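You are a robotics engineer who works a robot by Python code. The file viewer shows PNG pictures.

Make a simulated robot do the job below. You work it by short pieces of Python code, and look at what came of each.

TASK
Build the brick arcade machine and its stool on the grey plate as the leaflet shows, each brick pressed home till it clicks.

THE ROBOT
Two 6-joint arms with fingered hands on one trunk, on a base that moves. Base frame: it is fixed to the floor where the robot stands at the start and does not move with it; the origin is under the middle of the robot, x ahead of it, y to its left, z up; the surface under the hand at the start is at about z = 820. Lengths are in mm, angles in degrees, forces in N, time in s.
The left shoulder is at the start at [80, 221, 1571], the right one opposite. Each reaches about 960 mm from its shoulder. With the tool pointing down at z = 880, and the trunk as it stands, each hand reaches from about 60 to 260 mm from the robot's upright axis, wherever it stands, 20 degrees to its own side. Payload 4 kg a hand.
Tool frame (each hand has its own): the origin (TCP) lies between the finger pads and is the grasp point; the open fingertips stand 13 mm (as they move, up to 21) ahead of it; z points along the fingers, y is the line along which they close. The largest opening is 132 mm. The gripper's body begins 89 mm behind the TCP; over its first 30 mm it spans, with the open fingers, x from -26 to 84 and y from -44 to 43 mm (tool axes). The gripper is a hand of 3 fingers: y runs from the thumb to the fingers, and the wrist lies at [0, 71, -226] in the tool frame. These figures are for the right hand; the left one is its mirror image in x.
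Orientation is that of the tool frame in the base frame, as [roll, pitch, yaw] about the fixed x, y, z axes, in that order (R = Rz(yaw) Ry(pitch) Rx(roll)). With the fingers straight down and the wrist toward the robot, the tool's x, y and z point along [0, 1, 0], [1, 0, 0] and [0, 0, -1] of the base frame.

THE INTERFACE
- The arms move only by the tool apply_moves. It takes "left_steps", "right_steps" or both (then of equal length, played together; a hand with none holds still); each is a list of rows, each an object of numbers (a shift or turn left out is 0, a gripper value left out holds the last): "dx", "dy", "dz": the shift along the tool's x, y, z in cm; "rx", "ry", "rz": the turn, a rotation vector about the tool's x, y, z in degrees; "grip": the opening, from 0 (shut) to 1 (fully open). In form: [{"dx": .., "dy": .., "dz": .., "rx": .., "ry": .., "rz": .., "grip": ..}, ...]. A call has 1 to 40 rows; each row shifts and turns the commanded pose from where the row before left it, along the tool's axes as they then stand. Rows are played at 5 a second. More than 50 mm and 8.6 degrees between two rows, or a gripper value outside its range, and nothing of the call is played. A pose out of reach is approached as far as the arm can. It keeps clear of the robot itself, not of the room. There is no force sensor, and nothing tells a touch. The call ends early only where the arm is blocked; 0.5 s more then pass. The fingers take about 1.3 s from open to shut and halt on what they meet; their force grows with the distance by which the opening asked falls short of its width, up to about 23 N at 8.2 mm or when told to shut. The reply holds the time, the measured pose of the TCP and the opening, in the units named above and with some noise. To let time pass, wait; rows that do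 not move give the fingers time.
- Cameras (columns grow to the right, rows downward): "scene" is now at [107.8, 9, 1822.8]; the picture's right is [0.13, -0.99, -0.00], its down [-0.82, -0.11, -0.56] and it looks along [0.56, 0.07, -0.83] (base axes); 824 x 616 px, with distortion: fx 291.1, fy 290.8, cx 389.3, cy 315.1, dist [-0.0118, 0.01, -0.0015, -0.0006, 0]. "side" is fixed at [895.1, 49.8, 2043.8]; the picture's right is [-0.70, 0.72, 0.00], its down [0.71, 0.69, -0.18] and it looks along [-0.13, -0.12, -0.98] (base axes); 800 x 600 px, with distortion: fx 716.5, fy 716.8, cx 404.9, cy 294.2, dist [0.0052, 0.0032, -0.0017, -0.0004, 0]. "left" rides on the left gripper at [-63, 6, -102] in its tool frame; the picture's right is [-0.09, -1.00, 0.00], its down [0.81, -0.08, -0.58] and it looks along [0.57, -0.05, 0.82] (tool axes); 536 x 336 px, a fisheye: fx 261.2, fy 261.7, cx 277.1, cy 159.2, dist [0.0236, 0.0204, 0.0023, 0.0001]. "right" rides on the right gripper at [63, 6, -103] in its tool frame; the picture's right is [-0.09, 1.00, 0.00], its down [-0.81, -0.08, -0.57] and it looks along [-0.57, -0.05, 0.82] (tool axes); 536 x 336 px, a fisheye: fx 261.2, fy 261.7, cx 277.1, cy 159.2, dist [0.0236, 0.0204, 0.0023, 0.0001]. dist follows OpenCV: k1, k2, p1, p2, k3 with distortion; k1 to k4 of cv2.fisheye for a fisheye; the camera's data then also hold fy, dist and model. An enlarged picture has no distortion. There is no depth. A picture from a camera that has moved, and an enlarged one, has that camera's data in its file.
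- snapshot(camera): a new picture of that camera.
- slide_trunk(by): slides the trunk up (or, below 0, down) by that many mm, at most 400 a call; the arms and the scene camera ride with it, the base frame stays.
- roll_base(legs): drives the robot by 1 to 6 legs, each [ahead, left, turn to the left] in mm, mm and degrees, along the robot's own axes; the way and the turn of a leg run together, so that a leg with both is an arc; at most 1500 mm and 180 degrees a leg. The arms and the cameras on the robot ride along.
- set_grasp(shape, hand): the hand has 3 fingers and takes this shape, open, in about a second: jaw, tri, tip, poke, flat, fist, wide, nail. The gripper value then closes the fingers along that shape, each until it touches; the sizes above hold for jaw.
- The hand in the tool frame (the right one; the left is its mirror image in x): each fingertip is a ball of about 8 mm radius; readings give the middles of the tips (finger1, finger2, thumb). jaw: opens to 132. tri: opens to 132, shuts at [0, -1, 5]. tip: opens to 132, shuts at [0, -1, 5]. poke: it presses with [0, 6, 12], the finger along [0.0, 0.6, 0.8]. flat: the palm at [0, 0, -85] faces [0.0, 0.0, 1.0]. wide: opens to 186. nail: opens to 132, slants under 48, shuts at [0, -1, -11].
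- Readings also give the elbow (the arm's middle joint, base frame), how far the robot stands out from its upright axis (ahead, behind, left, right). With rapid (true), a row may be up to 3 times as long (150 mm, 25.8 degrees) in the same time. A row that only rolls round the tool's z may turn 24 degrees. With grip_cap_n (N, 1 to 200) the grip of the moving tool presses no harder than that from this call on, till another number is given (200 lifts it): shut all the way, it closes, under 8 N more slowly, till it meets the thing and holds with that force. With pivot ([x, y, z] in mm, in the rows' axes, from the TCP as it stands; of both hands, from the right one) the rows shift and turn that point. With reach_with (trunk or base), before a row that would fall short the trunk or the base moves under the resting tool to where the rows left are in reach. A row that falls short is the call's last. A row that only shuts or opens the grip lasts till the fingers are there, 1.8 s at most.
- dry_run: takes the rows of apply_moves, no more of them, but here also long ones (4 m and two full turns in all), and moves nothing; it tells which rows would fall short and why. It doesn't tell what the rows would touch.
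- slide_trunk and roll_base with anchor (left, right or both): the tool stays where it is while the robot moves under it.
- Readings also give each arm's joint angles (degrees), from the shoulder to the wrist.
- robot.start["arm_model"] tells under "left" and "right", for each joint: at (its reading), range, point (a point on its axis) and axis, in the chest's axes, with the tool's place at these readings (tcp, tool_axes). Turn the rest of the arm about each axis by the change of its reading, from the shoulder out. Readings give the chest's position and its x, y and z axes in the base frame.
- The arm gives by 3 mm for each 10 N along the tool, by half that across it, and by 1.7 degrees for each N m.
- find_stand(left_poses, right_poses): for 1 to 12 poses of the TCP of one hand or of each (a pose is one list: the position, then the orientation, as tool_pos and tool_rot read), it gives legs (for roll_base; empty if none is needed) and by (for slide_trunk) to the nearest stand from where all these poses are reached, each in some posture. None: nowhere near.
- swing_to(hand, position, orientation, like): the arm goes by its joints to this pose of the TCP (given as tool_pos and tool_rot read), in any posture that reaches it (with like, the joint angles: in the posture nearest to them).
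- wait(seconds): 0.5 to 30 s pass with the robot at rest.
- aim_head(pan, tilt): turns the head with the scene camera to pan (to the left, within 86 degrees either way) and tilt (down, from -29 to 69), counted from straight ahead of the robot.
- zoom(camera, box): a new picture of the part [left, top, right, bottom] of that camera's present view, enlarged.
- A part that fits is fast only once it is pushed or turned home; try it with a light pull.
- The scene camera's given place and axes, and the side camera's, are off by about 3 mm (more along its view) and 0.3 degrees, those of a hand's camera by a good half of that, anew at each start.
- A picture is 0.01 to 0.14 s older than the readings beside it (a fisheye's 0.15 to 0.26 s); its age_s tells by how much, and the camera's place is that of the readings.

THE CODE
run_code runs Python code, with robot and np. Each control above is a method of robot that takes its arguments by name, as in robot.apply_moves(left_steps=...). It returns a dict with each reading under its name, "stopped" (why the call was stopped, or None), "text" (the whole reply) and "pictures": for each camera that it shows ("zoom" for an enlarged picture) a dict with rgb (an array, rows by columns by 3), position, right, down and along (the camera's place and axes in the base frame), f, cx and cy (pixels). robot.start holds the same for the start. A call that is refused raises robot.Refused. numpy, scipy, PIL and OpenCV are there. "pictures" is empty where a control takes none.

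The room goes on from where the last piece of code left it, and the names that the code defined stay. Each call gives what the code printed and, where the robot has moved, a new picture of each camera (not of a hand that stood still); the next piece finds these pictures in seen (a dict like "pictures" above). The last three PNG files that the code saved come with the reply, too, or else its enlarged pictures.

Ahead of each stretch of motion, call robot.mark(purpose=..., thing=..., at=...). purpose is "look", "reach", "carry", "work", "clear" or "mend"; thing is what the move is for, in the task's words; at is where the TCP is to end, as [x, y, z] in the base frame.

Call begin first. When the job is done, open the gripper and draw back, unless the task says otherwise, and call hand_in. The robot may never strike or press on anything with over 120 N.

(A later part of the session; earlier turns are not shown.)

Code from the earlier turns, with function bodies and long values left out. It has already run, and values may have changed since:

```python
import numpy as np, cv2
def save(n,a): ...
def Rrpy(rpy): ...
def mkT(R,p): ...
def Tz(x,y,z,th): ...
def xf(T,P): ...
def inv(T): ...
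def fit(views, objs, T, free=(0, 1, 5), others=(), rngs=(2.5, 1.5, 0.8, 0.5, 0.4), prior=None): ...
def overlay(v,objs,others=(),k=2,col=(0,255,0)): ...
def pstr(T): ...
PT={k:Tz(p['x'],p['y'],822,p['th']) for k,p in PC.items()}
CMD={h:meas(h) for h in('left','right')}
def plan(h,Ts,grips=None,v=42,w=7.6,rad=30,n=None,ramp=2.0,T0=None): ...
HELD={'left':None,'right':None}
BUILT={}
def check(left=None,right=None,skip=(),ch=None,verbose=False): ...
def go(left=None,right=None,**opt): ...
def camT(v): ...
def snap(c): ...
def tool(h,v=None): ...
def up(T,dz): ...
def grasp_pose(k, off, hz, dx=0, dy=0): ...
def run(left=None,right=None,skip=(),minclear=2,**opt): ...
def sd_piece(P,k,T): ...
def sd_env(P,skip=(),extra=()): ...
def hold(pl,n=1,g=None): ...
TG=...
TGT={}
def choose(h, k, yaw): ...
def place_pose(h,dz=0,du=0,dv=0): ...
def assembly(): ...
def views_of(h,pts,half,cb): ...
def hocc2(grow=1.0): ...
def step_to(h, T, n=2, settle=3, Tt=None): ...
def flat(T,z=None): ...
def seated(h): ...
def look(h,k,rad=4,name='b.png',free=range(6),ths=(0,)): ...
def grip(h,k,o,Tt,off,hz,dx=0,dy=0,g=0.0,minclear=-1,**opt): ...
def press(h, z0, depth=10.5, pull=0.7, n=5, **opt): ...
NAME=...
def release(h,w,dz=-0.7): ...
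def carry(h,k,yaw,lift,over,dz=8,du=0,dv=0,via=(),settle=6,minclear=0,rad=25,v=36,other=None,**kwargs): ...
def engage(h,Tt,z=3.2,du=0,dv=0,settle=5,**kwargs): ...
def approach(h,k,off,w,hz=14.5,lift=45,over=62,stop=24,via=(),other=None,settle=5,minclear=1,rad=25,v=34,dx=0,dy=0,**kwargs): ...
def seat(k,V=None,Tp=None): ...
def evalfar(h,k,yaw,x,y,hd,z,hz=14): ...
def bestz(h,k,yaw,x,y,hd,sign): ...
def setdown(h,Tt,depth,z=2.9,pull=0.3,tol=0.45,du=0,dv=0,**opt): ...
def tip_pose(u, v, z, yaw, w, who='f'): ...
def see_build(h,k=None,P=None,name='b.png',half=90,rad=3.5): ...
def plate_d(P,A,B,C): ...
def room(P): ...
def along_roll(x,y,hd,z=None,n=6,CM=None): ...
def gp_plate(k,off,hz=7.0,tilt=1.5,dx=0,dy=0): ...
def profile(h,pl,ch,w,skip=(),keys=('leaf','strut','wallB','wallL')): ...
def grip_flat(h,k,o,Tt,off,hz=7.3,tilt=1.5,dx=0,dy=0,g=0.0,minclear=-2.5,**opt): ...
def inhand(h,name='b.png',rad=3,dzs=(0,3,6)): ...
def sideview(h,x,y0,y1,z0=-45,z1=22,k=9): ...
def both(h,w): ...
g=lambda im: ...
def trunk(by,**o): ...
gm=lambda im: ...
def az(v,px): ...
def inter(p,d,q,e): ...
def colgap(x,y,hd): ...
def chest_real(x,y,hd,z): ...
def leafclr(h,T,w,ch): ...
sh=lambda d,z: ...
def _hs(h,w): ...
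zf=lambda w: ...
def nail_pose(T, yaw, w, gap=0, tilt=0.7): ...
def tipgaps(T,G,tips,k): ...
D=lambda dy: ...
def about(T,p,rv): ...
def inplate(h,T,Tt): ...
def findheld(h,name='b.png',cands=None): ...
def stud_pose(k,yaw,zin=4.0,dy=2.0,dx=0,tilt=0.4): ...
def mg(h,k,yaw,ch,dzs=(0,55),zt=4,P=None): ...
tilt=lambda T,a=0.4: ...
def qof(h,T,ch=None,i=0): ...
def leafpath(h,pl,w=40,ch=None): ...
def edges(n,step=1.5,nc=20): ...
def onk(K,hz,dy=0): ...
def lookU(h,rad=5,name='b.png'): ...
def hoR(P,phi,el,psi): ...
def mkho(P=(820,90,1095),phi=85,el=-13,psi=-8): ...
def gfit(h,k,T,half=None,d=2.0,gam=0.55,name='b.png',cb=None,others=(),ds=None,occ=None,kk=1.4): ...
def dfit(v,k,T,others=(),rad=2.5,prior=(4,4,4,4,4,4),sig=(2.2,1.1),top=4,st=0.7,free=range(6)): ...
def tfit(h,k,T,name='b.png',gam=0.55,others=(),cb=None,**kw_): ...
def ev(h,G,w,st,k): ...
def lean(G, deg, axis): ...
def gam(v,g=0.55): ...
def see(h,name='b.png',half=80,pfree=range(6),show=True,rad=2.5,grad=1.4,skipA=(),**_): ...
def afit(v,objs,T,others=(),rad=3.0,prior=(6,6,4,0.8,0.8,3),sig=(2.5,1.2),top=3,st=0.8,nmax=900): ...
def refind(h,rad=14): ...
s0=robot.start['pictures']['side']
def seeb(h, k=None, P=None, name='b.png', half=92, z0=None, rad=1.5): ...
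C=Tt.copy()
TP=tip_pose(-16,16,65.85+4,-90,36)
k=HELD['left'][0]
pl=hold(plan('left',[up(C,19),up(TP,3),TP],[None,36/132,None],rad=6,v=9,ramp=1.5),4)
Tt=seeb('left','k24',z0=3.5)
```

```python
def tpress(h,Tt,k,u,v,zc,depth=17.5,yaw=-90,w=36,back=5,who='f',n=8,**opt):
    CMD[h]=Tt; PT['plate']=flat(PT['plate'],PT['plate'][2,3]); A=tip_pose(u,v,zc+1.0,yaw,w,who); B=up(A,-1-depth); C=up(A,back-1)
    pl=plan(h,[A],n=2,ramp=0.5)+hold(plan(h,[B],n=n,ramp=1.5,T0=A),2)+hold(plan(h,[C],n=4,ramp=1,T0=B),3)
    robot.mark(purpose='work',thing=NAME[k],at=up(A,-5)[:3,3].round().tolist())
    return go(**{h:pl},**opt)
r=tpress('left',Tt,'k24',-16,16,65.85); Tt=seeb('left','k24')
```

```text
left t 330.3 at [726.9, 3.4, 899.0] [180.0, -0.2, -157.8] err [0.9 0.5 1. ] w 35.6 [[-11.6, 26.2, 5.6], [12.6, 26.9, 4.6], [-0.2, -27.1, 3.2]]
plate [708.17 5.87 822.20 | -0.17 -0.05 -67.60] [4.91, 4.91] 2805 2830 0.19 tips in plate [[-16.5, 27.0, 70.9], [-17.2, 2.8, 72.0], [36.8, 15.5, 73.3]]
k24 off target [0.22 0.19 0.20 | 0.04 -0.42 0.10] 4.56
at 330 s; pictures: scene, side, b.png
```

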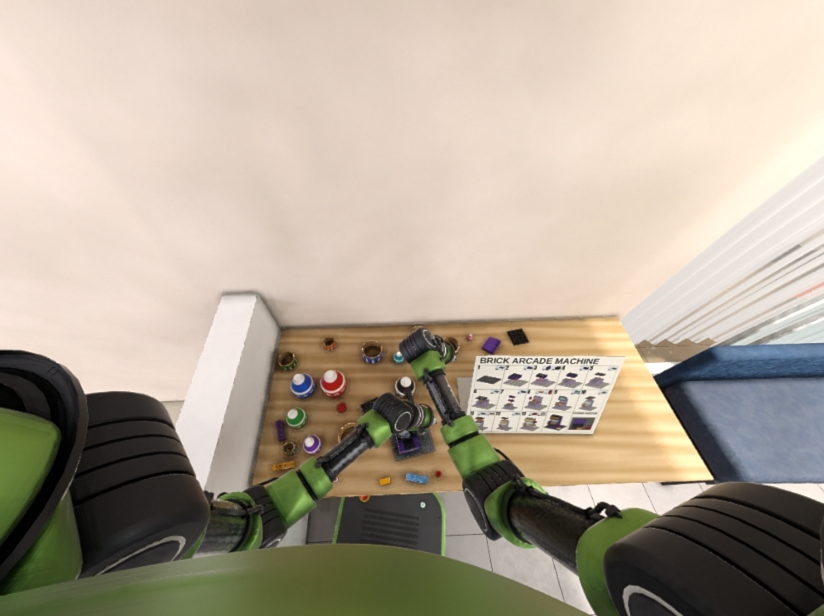

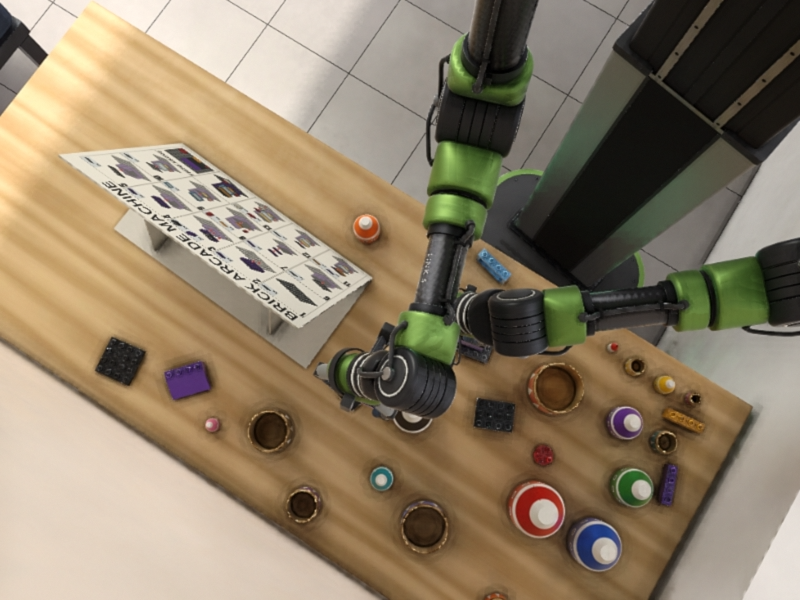

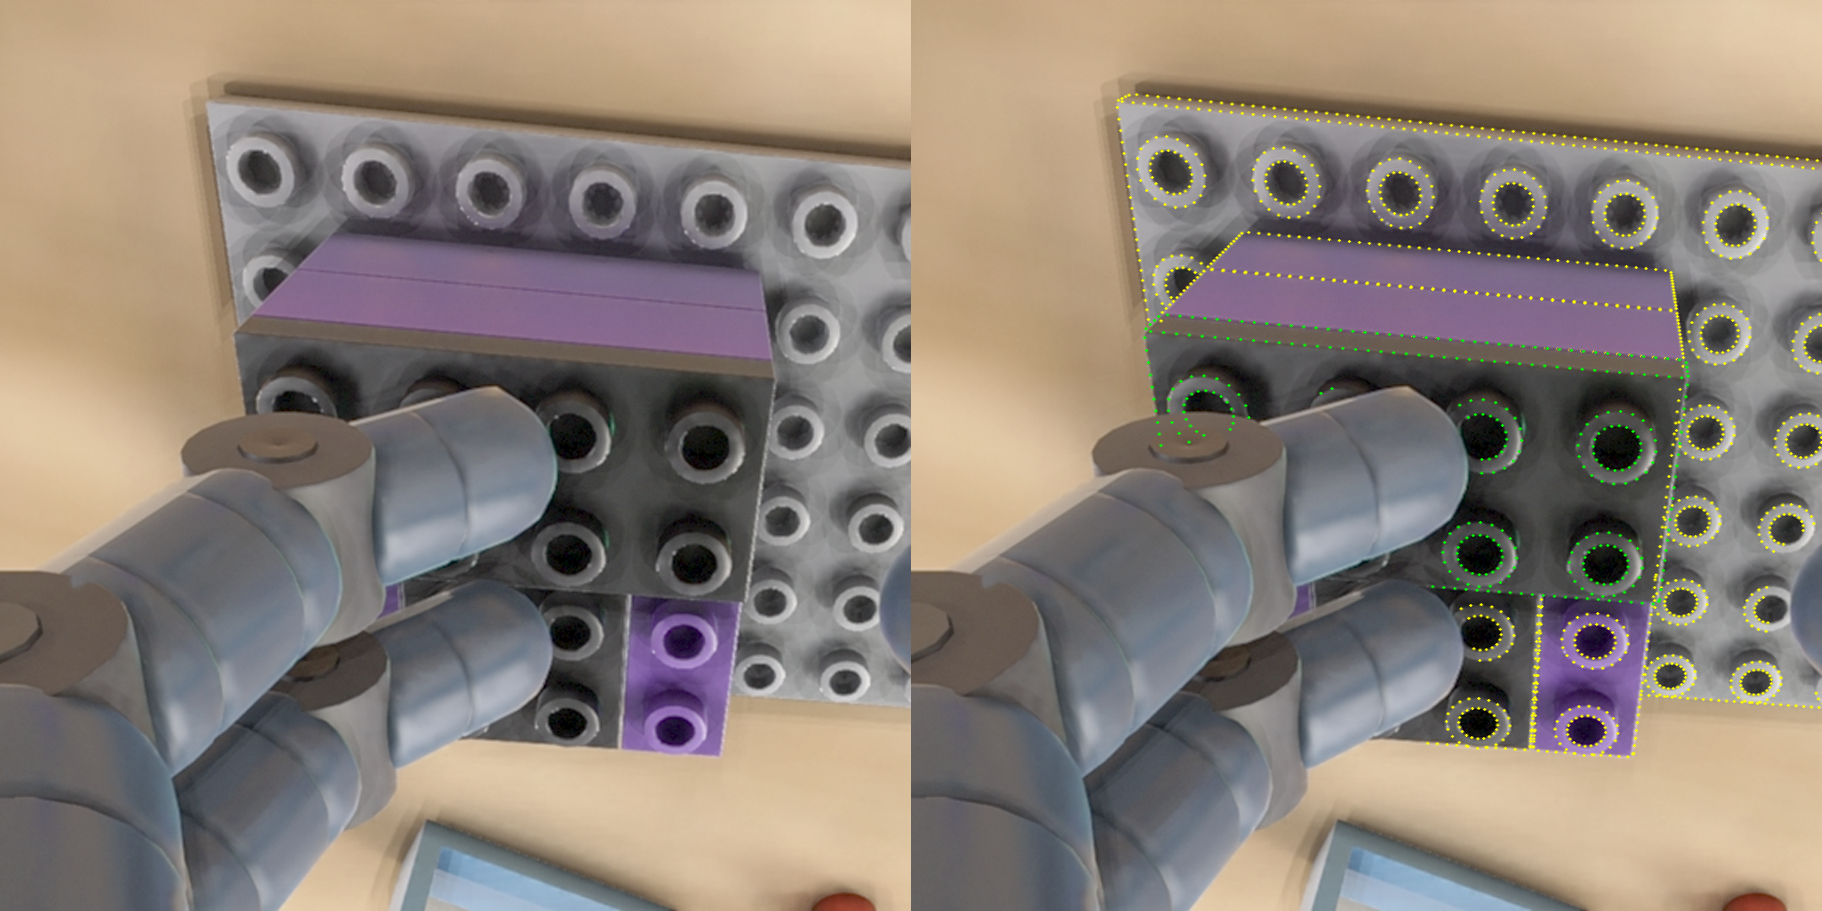

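```python
CMD['left']=Tt; G=grasp_pose('k34',90,2.5); print(pstr(G),check(left=[(G,78/132)],skip=('k34','w22')))
pl=hold(plan('left',[up(Tt,22),up(G,52),up(G,22)],[None,78/132,None],rad=22,v=28,ramp=2.5),5)
robot.mark(purpose='reach',thing=NAME['k34'],at=G[:3,3].round().tolist())
r=run(left=pl); o,Tt=tfit('left','k34',PT['k34'],rad=5)
```

```text
[783.07 149.14 852.10 | 180.00 0.00 -144.53] {'left': {'n': 1, 'clear': (10.4, 'doll9', 'fing', 0), 'margin': (53, 0), 'jump': 0, 'q': [-12, -13, 88, 36, -50, 118]}, 'arms': 98}
{'left': {'n': 15, 'clear': (13.9, 'k24', 'fing', 0), 'margin': (31, 0), 'jump': 5, 'q': [-12, -14, 92, 35, -53, 120]}, 'arms': 35} 
left t 333.4 at [784.8, 147.2, 873.9] [-179.6, 0.0, -144.8] err [ 1.7 -1.9 -0.2] w 77.8 [[-12.1, 47.2, 6.5], [11.9, 45.8, 6.0], [0.2, -48.1, 4.7]]
k34 [np.float64(5.07), np.float64(5.07), np.float64(5.07), np.float64(5.07)] in tool [-1.20 1.61 29.03 | -179.83 0.30 89.84] world [783.81 150.32 843.86 | 0.22 0.08 125.43]
[[45.7, -11.0, 22.3], [44.3, 13.0, 22.8], [-49.6, 1.6, 24.6]]
at 333 s; pictures: scene, left, side, b.png
```

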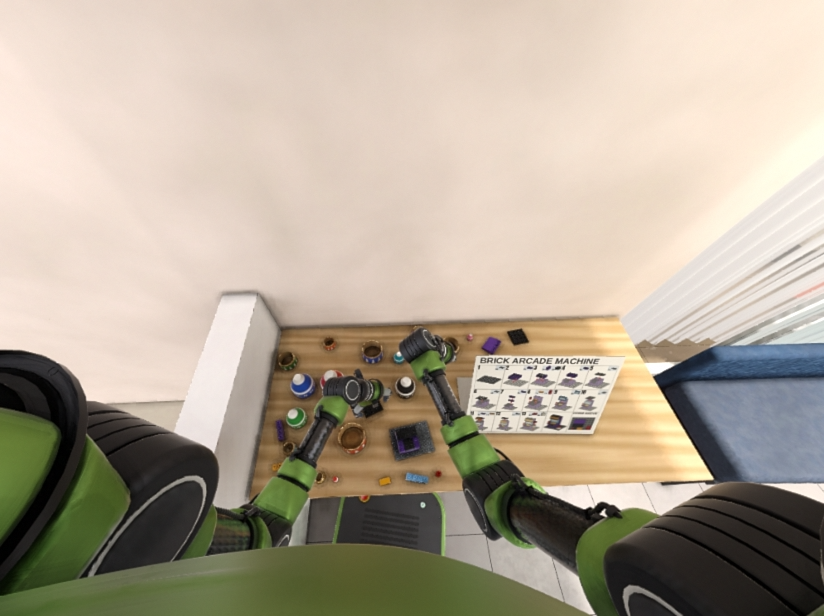

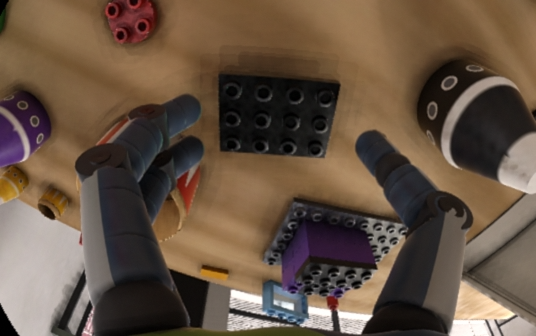

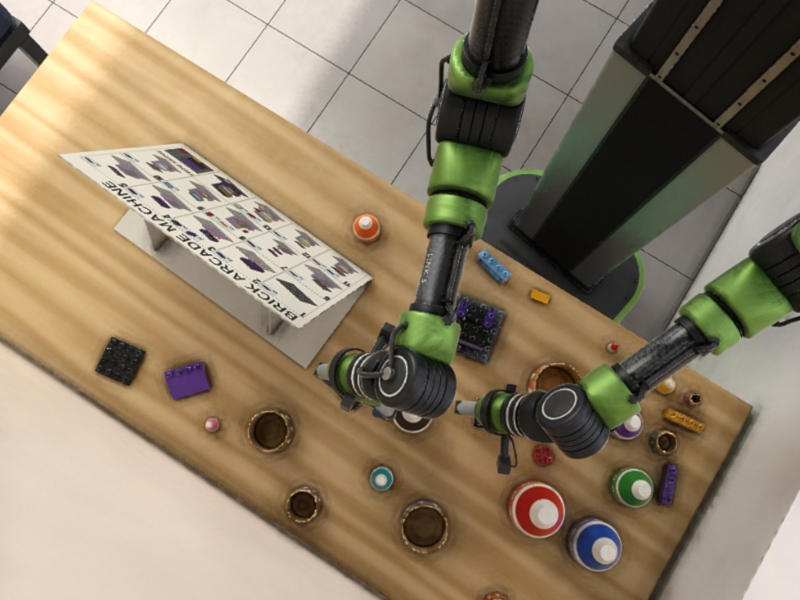

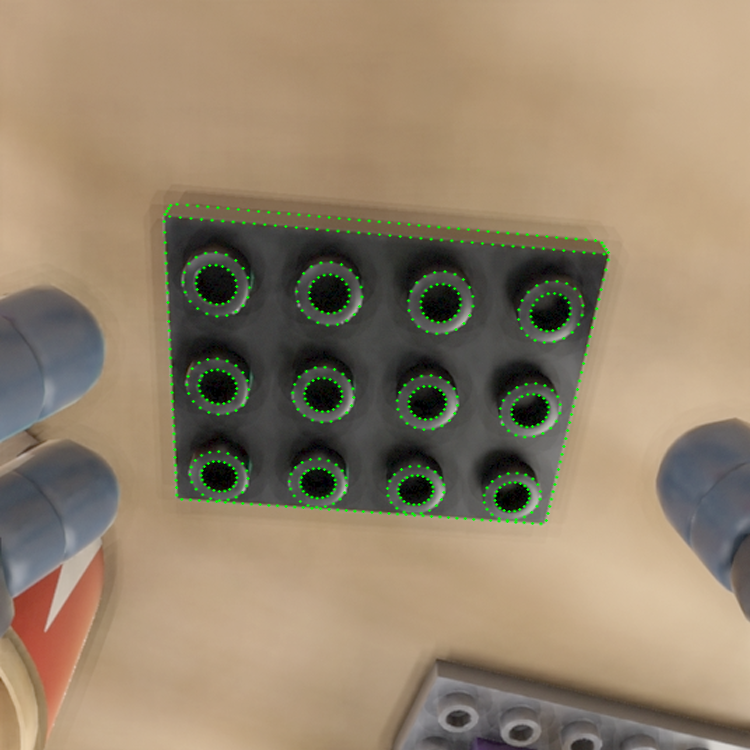

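```python
PT['k34']=flat(o['T'],o['T'][2,3]); CMD['left']=Tt
Gd=mkT(Rrpy([0.4,0,0]),[0,0,0])@mkT(Rrpy([180,0,90]),[0,-0.5,7.4]); G=PT['k34']@inv(Gd)
r=run(left=hold(plan('left',[G],v=9,ramp=1.5),4),skip=('k34','w22')); o,Tt=tfit('left','k34',PT['k34'],rad=2.1)
```

```text
{'left': {'n': 8, 'clear': (10.8, 'doll9', 'fing', 3), 'margin': (52, 0), 'jump': 2, 'q': [-12, -12, 87, 36, -50, 118]}, 'arms': 93} 
left t 335.1 at [785.0, 150.1, 852.6] [179.4, 0.4, -144.3] err [ 1.5 -0.6  1.3] w 77.8 [[-12.1, 47.2, 6.5], [11.9, 45.8, 6.0], [0.2, -48.1, 4.7]]
k34 [np.float64(5.24), np.float64(5.24), np.float64(5.24), np.float64(5.24)] in tool [0.57 -0.01 7.45 | -179.56 -0.66 90.31] world [784.26 150.88 845.35 | 0.14 0.01 125.38]
[[47.3, -12.4, 1.6], [45.7, 11.6, 1.9], [-48.1, -0.6, 2.2]]
at 335 s; pictures: scene, left, side, b.png
```

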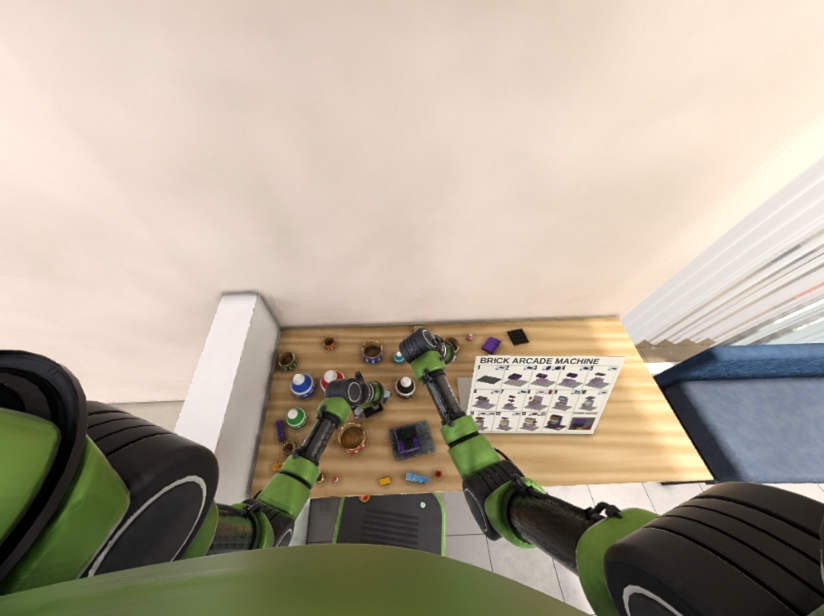

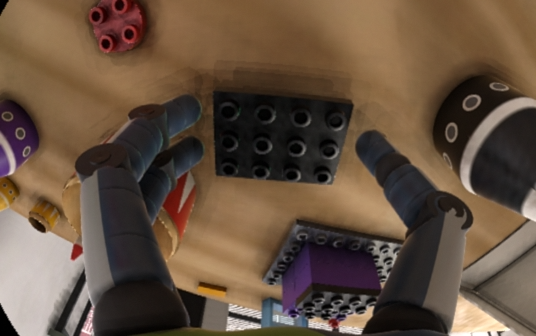

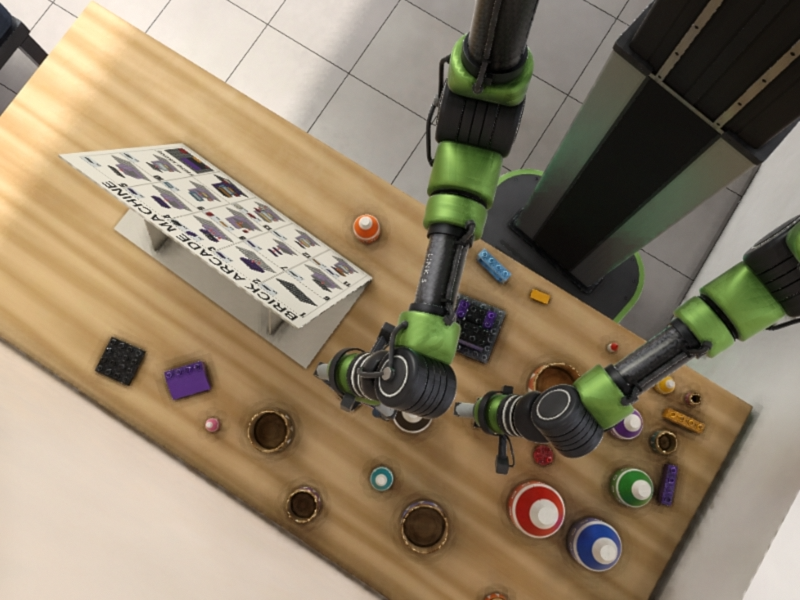

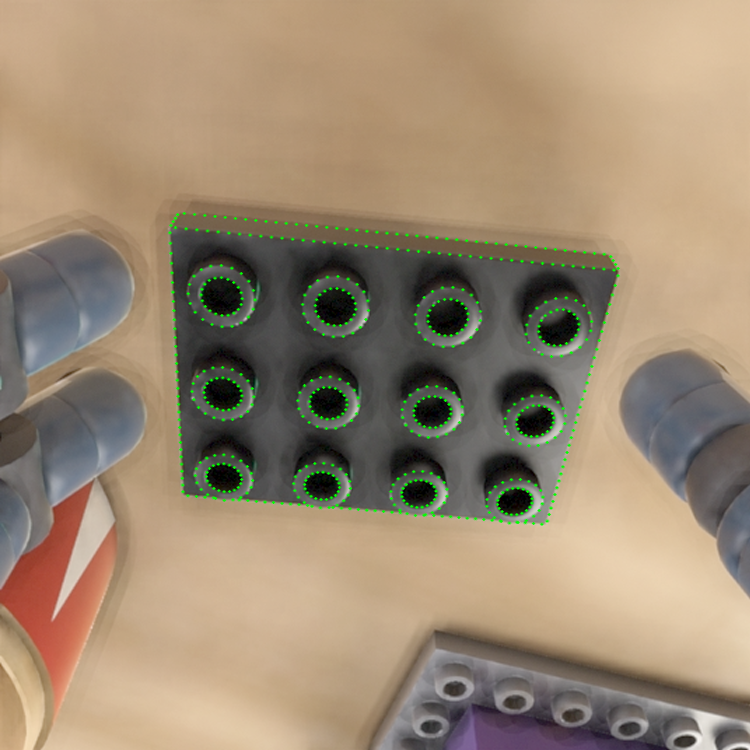

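```python
C=up(CMD['left'],0.3); PT['k34']=o['T']
r=go(left=[(C,0.0),(C,None)],grip_cap_n=12); o,Tt=tfit('left','k34',PT['k34'],rad=2.1,name=None)
HELD['left']=('k34',inv(Tt)@o['T']); z=inplate('left',o['T'],Tt)[:,2]; assert 0.8<z.min() and z.max()<5
PT.pop('k34'); choose('left','k34',-157)
robot.mark(purpose='carry',thing=NAME['k34'],at=place_pose('left')[:3,3].round().tolist())
CMD['left']=Tt; P=place_pose('left',11)
pl=hold(plan('left',[up(Tt,50),up(P,20),P],rad=[28,12],v=24,ramp=3),6)
r=run(left=pl,skip=('w22',)); Tt=see('left',rad=2,half=88)
```

```text
left t 336.7 at [785.0, 150.1, 852.6] [179.4, 0.4, -144.3] err [ 1.5 -0.6  1. ] w 58.7 [[-11.8, 37.9, 5.7], [12.1, 37.9, 4.4], [-0.1, -37.5, 4.1]]
k34 [np.float64(5.07), np.float64(5.07), np.float64(5.07), np.float64(5.07)] in tool [0.65 0.38 6.71 | -179.91 -0.78 90.21] world [783.88 151.14 846.19 | -0.22 0.12 125.48]
[[37.6, -12.3, 1.5], [37.4, 11.6, 2.8], [-37.9, -0.9, 2.1]]
{'left': {'n': 19, 'clear': (3.9, 'p12R', 'fing', 12), 'margin': (25, 10), 'jump': 5, 'q': [-46, -17, 97, 21, -45, 146]}, 'arms': 73} 
left t 340.7 at [681.2, 11.1, 883.7] [179.2, -0.3, -157.5] err [ 0.4 -0.4 -1.1] w 58.4 [[-11.8, 37.9, 5.7], [12.1, 37.9, 4.4], [-0.1, -37.5, 4.1]]
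off target [-1.10 -0.41 11.32 | -1.25 -0.13 0.11] | in hand [0.65 0.37 6.52 | -178.99 -0.95 90.19] | plate [708.38 4.99 821.50 | -0.22 0.02 -67.69]
   tool [680.34 11.45 884.23 | 179.16 -0.45 -157.39] cmd [680.80 11.45 884.76 | 179.27 -0.08 -157.39] score 5.19 n 1864 1944 0.19 tips [[37.5, -12.3, 1.7], [37.4, 11.6, 2.5], [-37.9, -0.8, 1.8]]
at 341 s; pictures: scene, left, side, b.png
```

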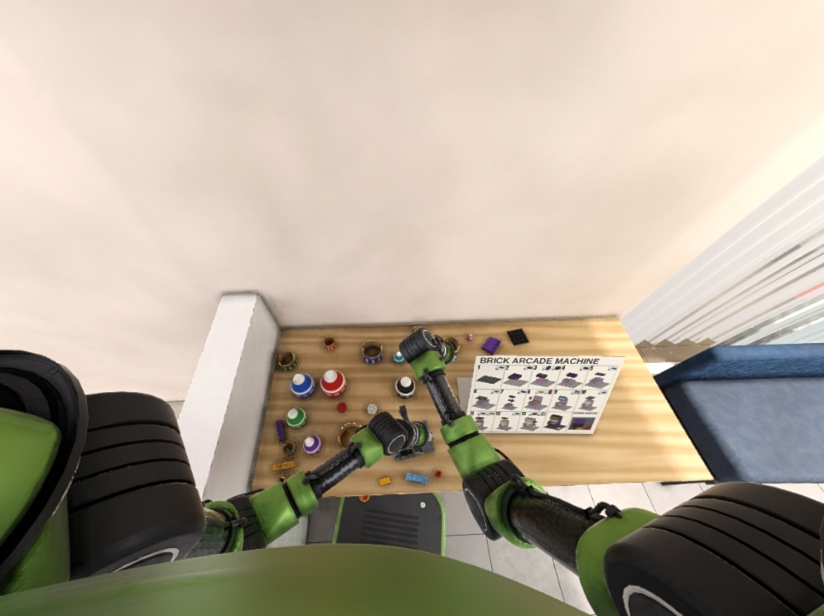

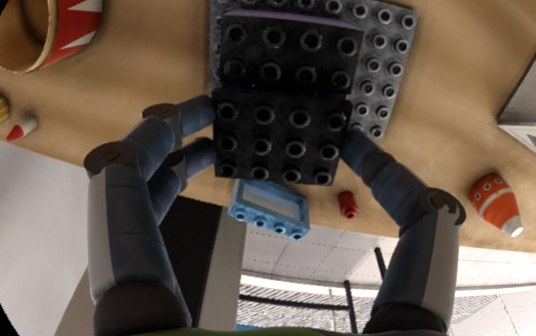

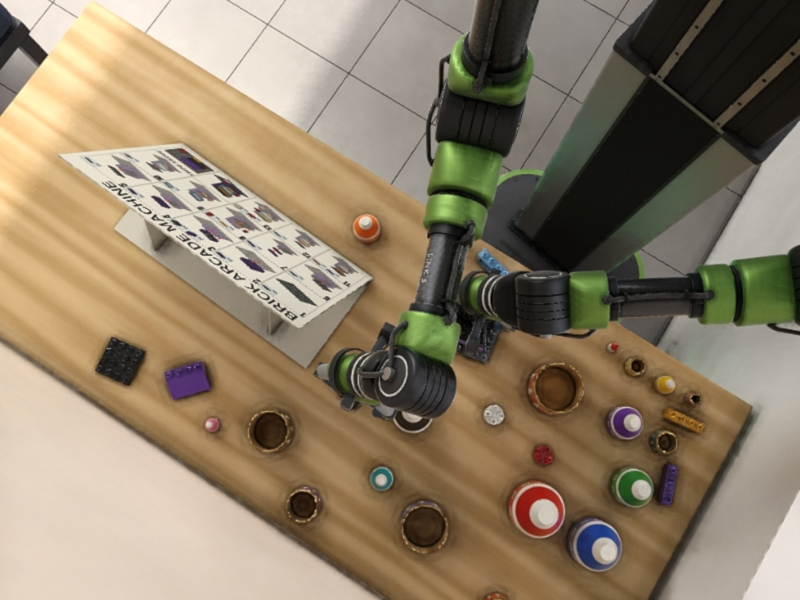

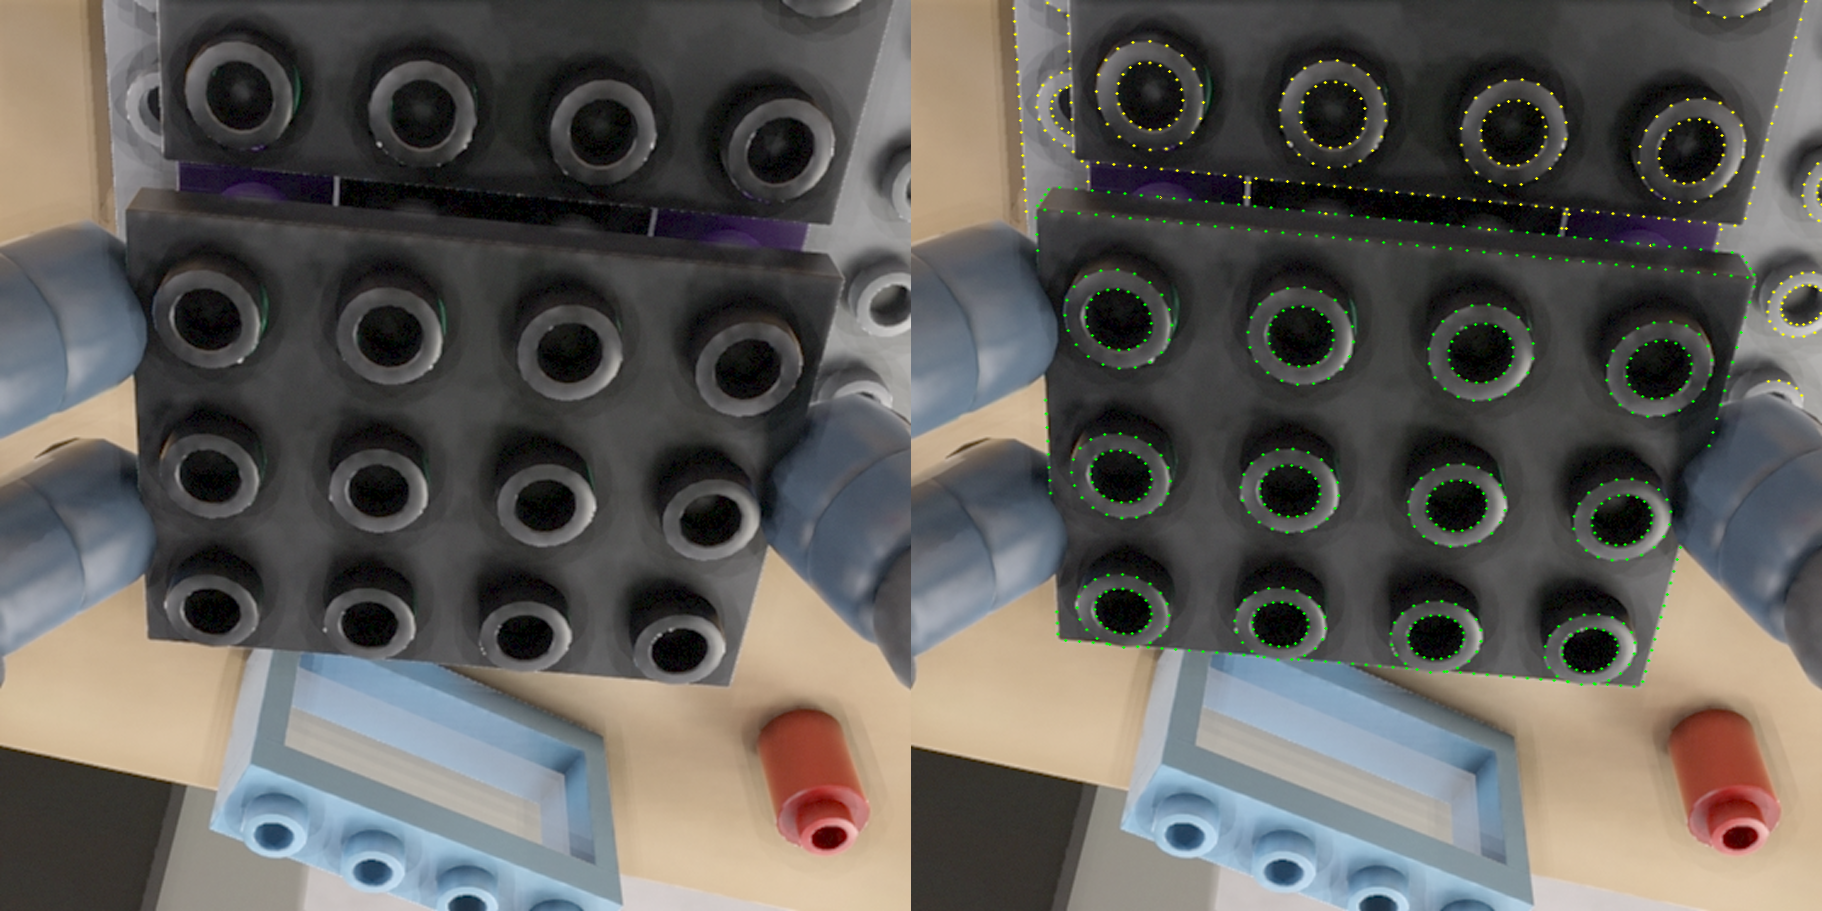

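```python
CMD['left']=Tt
r=go(left=hold(plan('left',[place_pose('left',8,0,-0.8),place_pose('left',5,0,-0.6),place_pose('left',2.7,0,-0.1)],n=6,ramp=1,rad=0.5),5)); Tt=see('left',rad=1.5,half=88)
```

```text
left t 343.0 at [681.3, 11.2, 876.3] [179.3, 1.0, -157.6] err [0.4 0.7 0.7] w 58.4 [[-11.8, 37.9, 5.7], [12.1, 37.9, 4.4], [-0.1, -37.5, 4.1]]
off target [-0.03 -0.27 3.30 | 0.49 -0.21 -0.17] | in hand [0.68 0.39 6.43 | -179.29 -0.87 90.13] | plate [707.83 5.63 821.42 | -0.08 0.06 -67.40]
   tool [680.03 10.86 876.01 | 179.29 1.13 -157.44] cmd [680.88 10.47 875.62 | 179.04 0.80 -157.50] score 5.21 n 1819 1898 0.17 tips [[37.5, -12.4, 1.5], [37.4, 11.5, 2.5], [-37.9, -0.8, 1.8]]
at 343 s; pictures: scene, left, side, b.png
```

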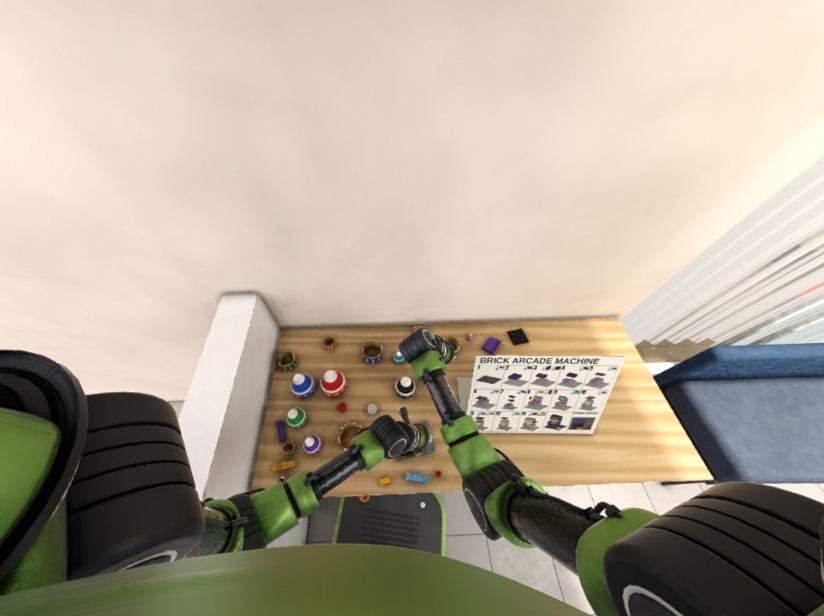

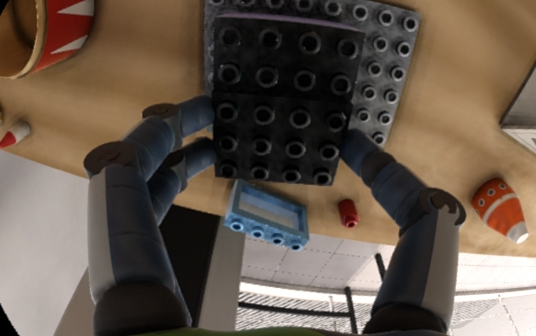

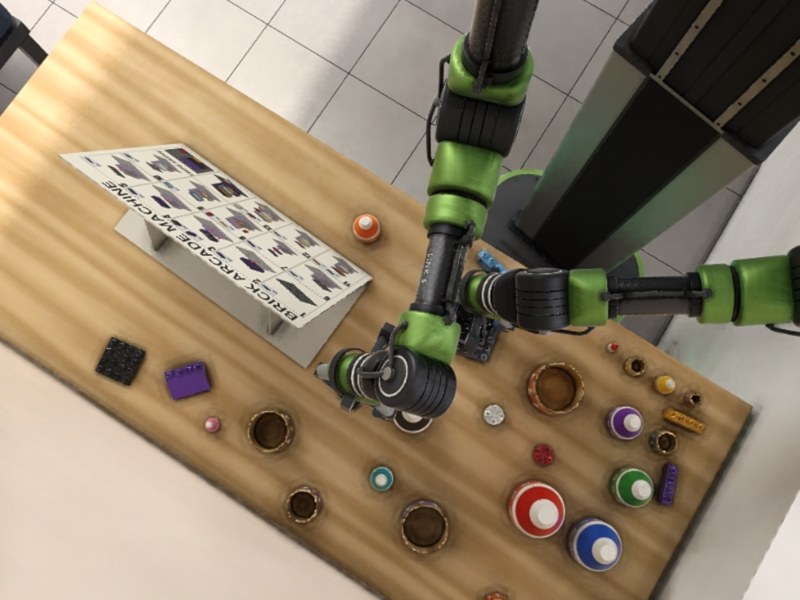

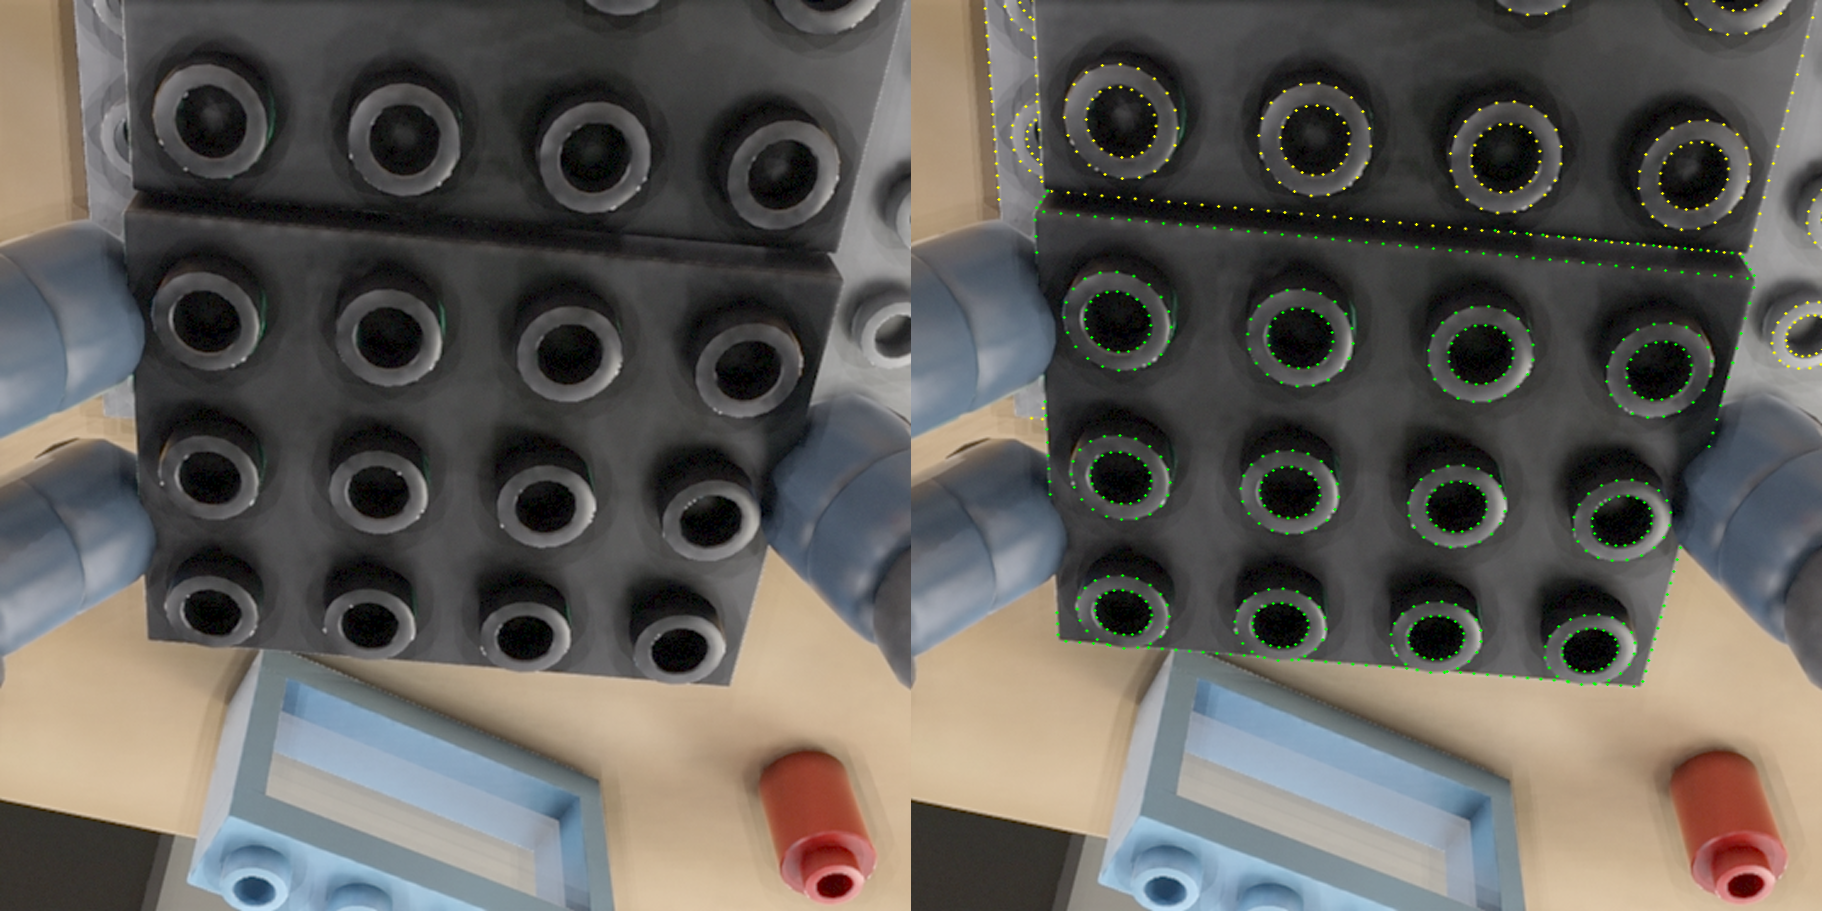

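```python
PT['plate']=flat(PT['plate'],PT['plate'][2,3]); C=Tt.copy(); CMD['left']=up(Tt,-0.6)
TP=tip_pose(-16,-14.5,65.85+4,-90,36)
robot.mark(purpose='work',thing=NAME['k34'],at=up(TP,-8)[:3,3].round().tolist())
r=go(left=[(up(C,-0.4),None),(up(C,-0.4),74/132)]); k=HELD['left'][0]; BUILT[k]=TGT[k]; HELD['left']=None
pl=hold(plan('left',[up(C,19),up(TP,3),TP],[None,36/132,None],rad=6,v=9,ramp=1.5),4)
r=run(left=pl,minclear=-1); Tt=seeb('left','k34',z0=3.5)
```

```text
left t 344.3 at [681.2, 11.1, 876.0] [179.4, 1.0, -157.6] err [1.2 0.2 0.4] w 72.7 [[-12.0, 45.2, 4.9], [11.7, 44.8, 4.7], [-0.1, -46.3, 3.8]]
{'left': {'n': 11, 'clear': (4.7, 'k34', 'fing', 0), 'margin': (23, 2), 'jump': 2, 'q': [-46, -14, 96, 20, -46, 148]}, 'arms': 55} 
left t 346.7 at [698.2, -10.0, 896.6] [179.7, -0.1, -157.8] err [-0.2 -0.6  0.3] w 34.4 [[-12.6, 24.1, 4.5], [11.6, 25.1, 5.2], [-0.2, -24.7, 3.5]]
plate [708.61 4.57 821.34 | -0.08 0.02 -67.57] [5.01, 5.01] 2383 2525 0.16 tips in plate [[-14.0, -2.2, 70.3], [-15.1, -26.4, 69.6], [34.8, -14.7, 71.1]]
k34 off target [-0.14 -0.40 3.11 | 0.45 0.08 -0.15] 5.24
at 347 s; pictures: scene, left, side, b.png
```

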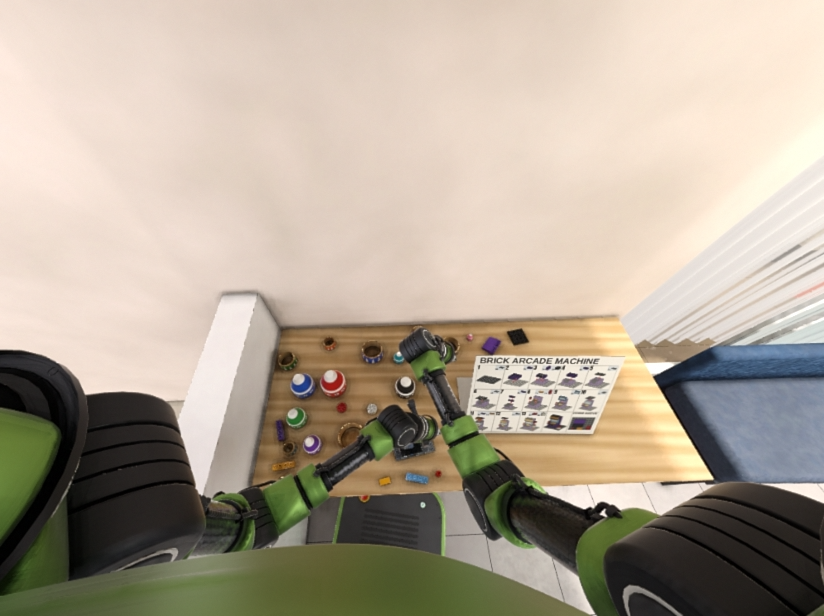

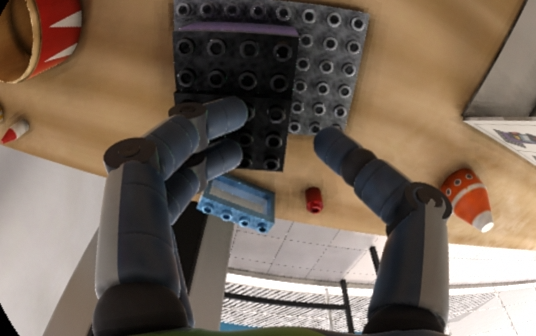

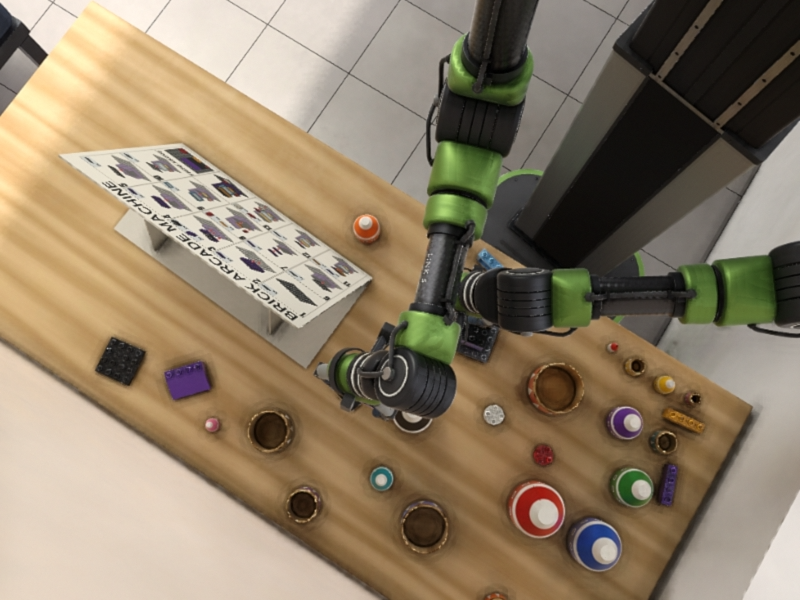

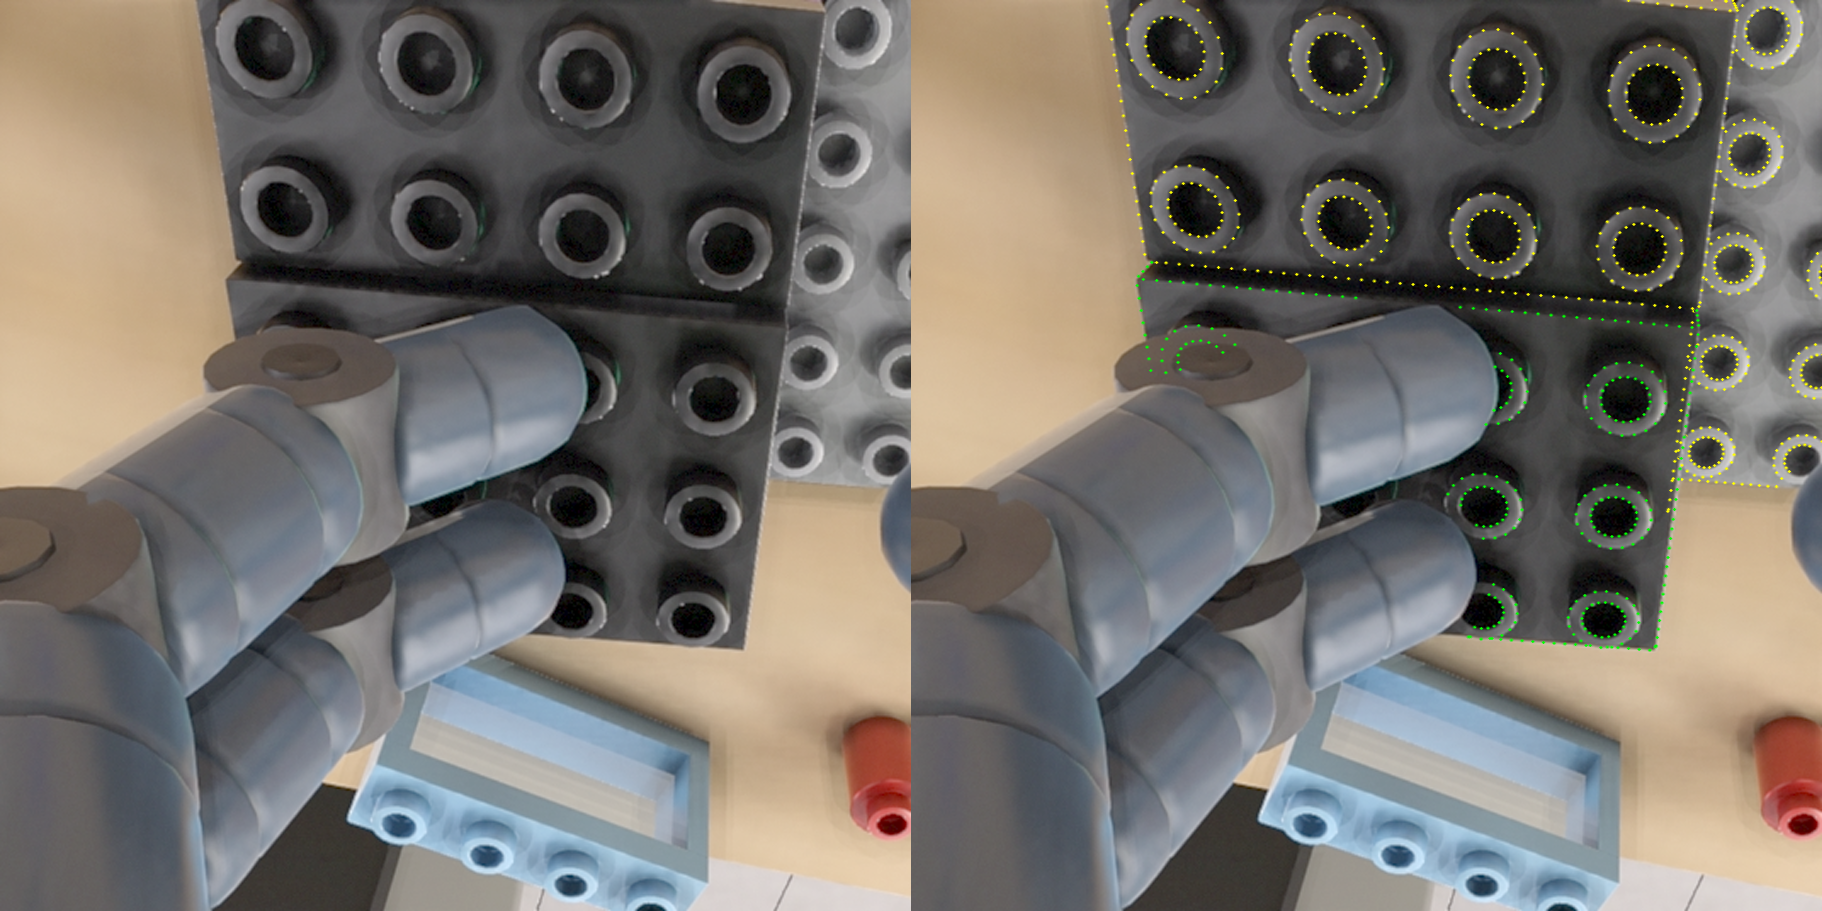

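```python
r=tpress('left',Tt,'k34',-16,-15,65.6,w=34); Tt=seeb('left','k34')
```

```text
left t 350.6 at [698.7, -9.9, 896.5] [-179.9, 0.0, -157.5] err [ 0.4 -0.2 -0.4] w 35.1 [[-12.1, 27.0, 5.7], [12.5, 26.4, 5.6], [0.0, -26.5, 3.8]]
plate [708.88 6.01 821.48 | -0.10 0.02 -67.54] [5.14, 5.14] 2369 2508 0.17 tips in plate [[-16.9, -3.4, 69.5], [-16.3, -28.0, 69.6], [36.6, -15.5, 71.6]]
k34 off target [-0.14 -0.42 -0.61 | 0.08 0.50 -0.23] 5.27
at 351 s; pictures: scene, side, b.png
```

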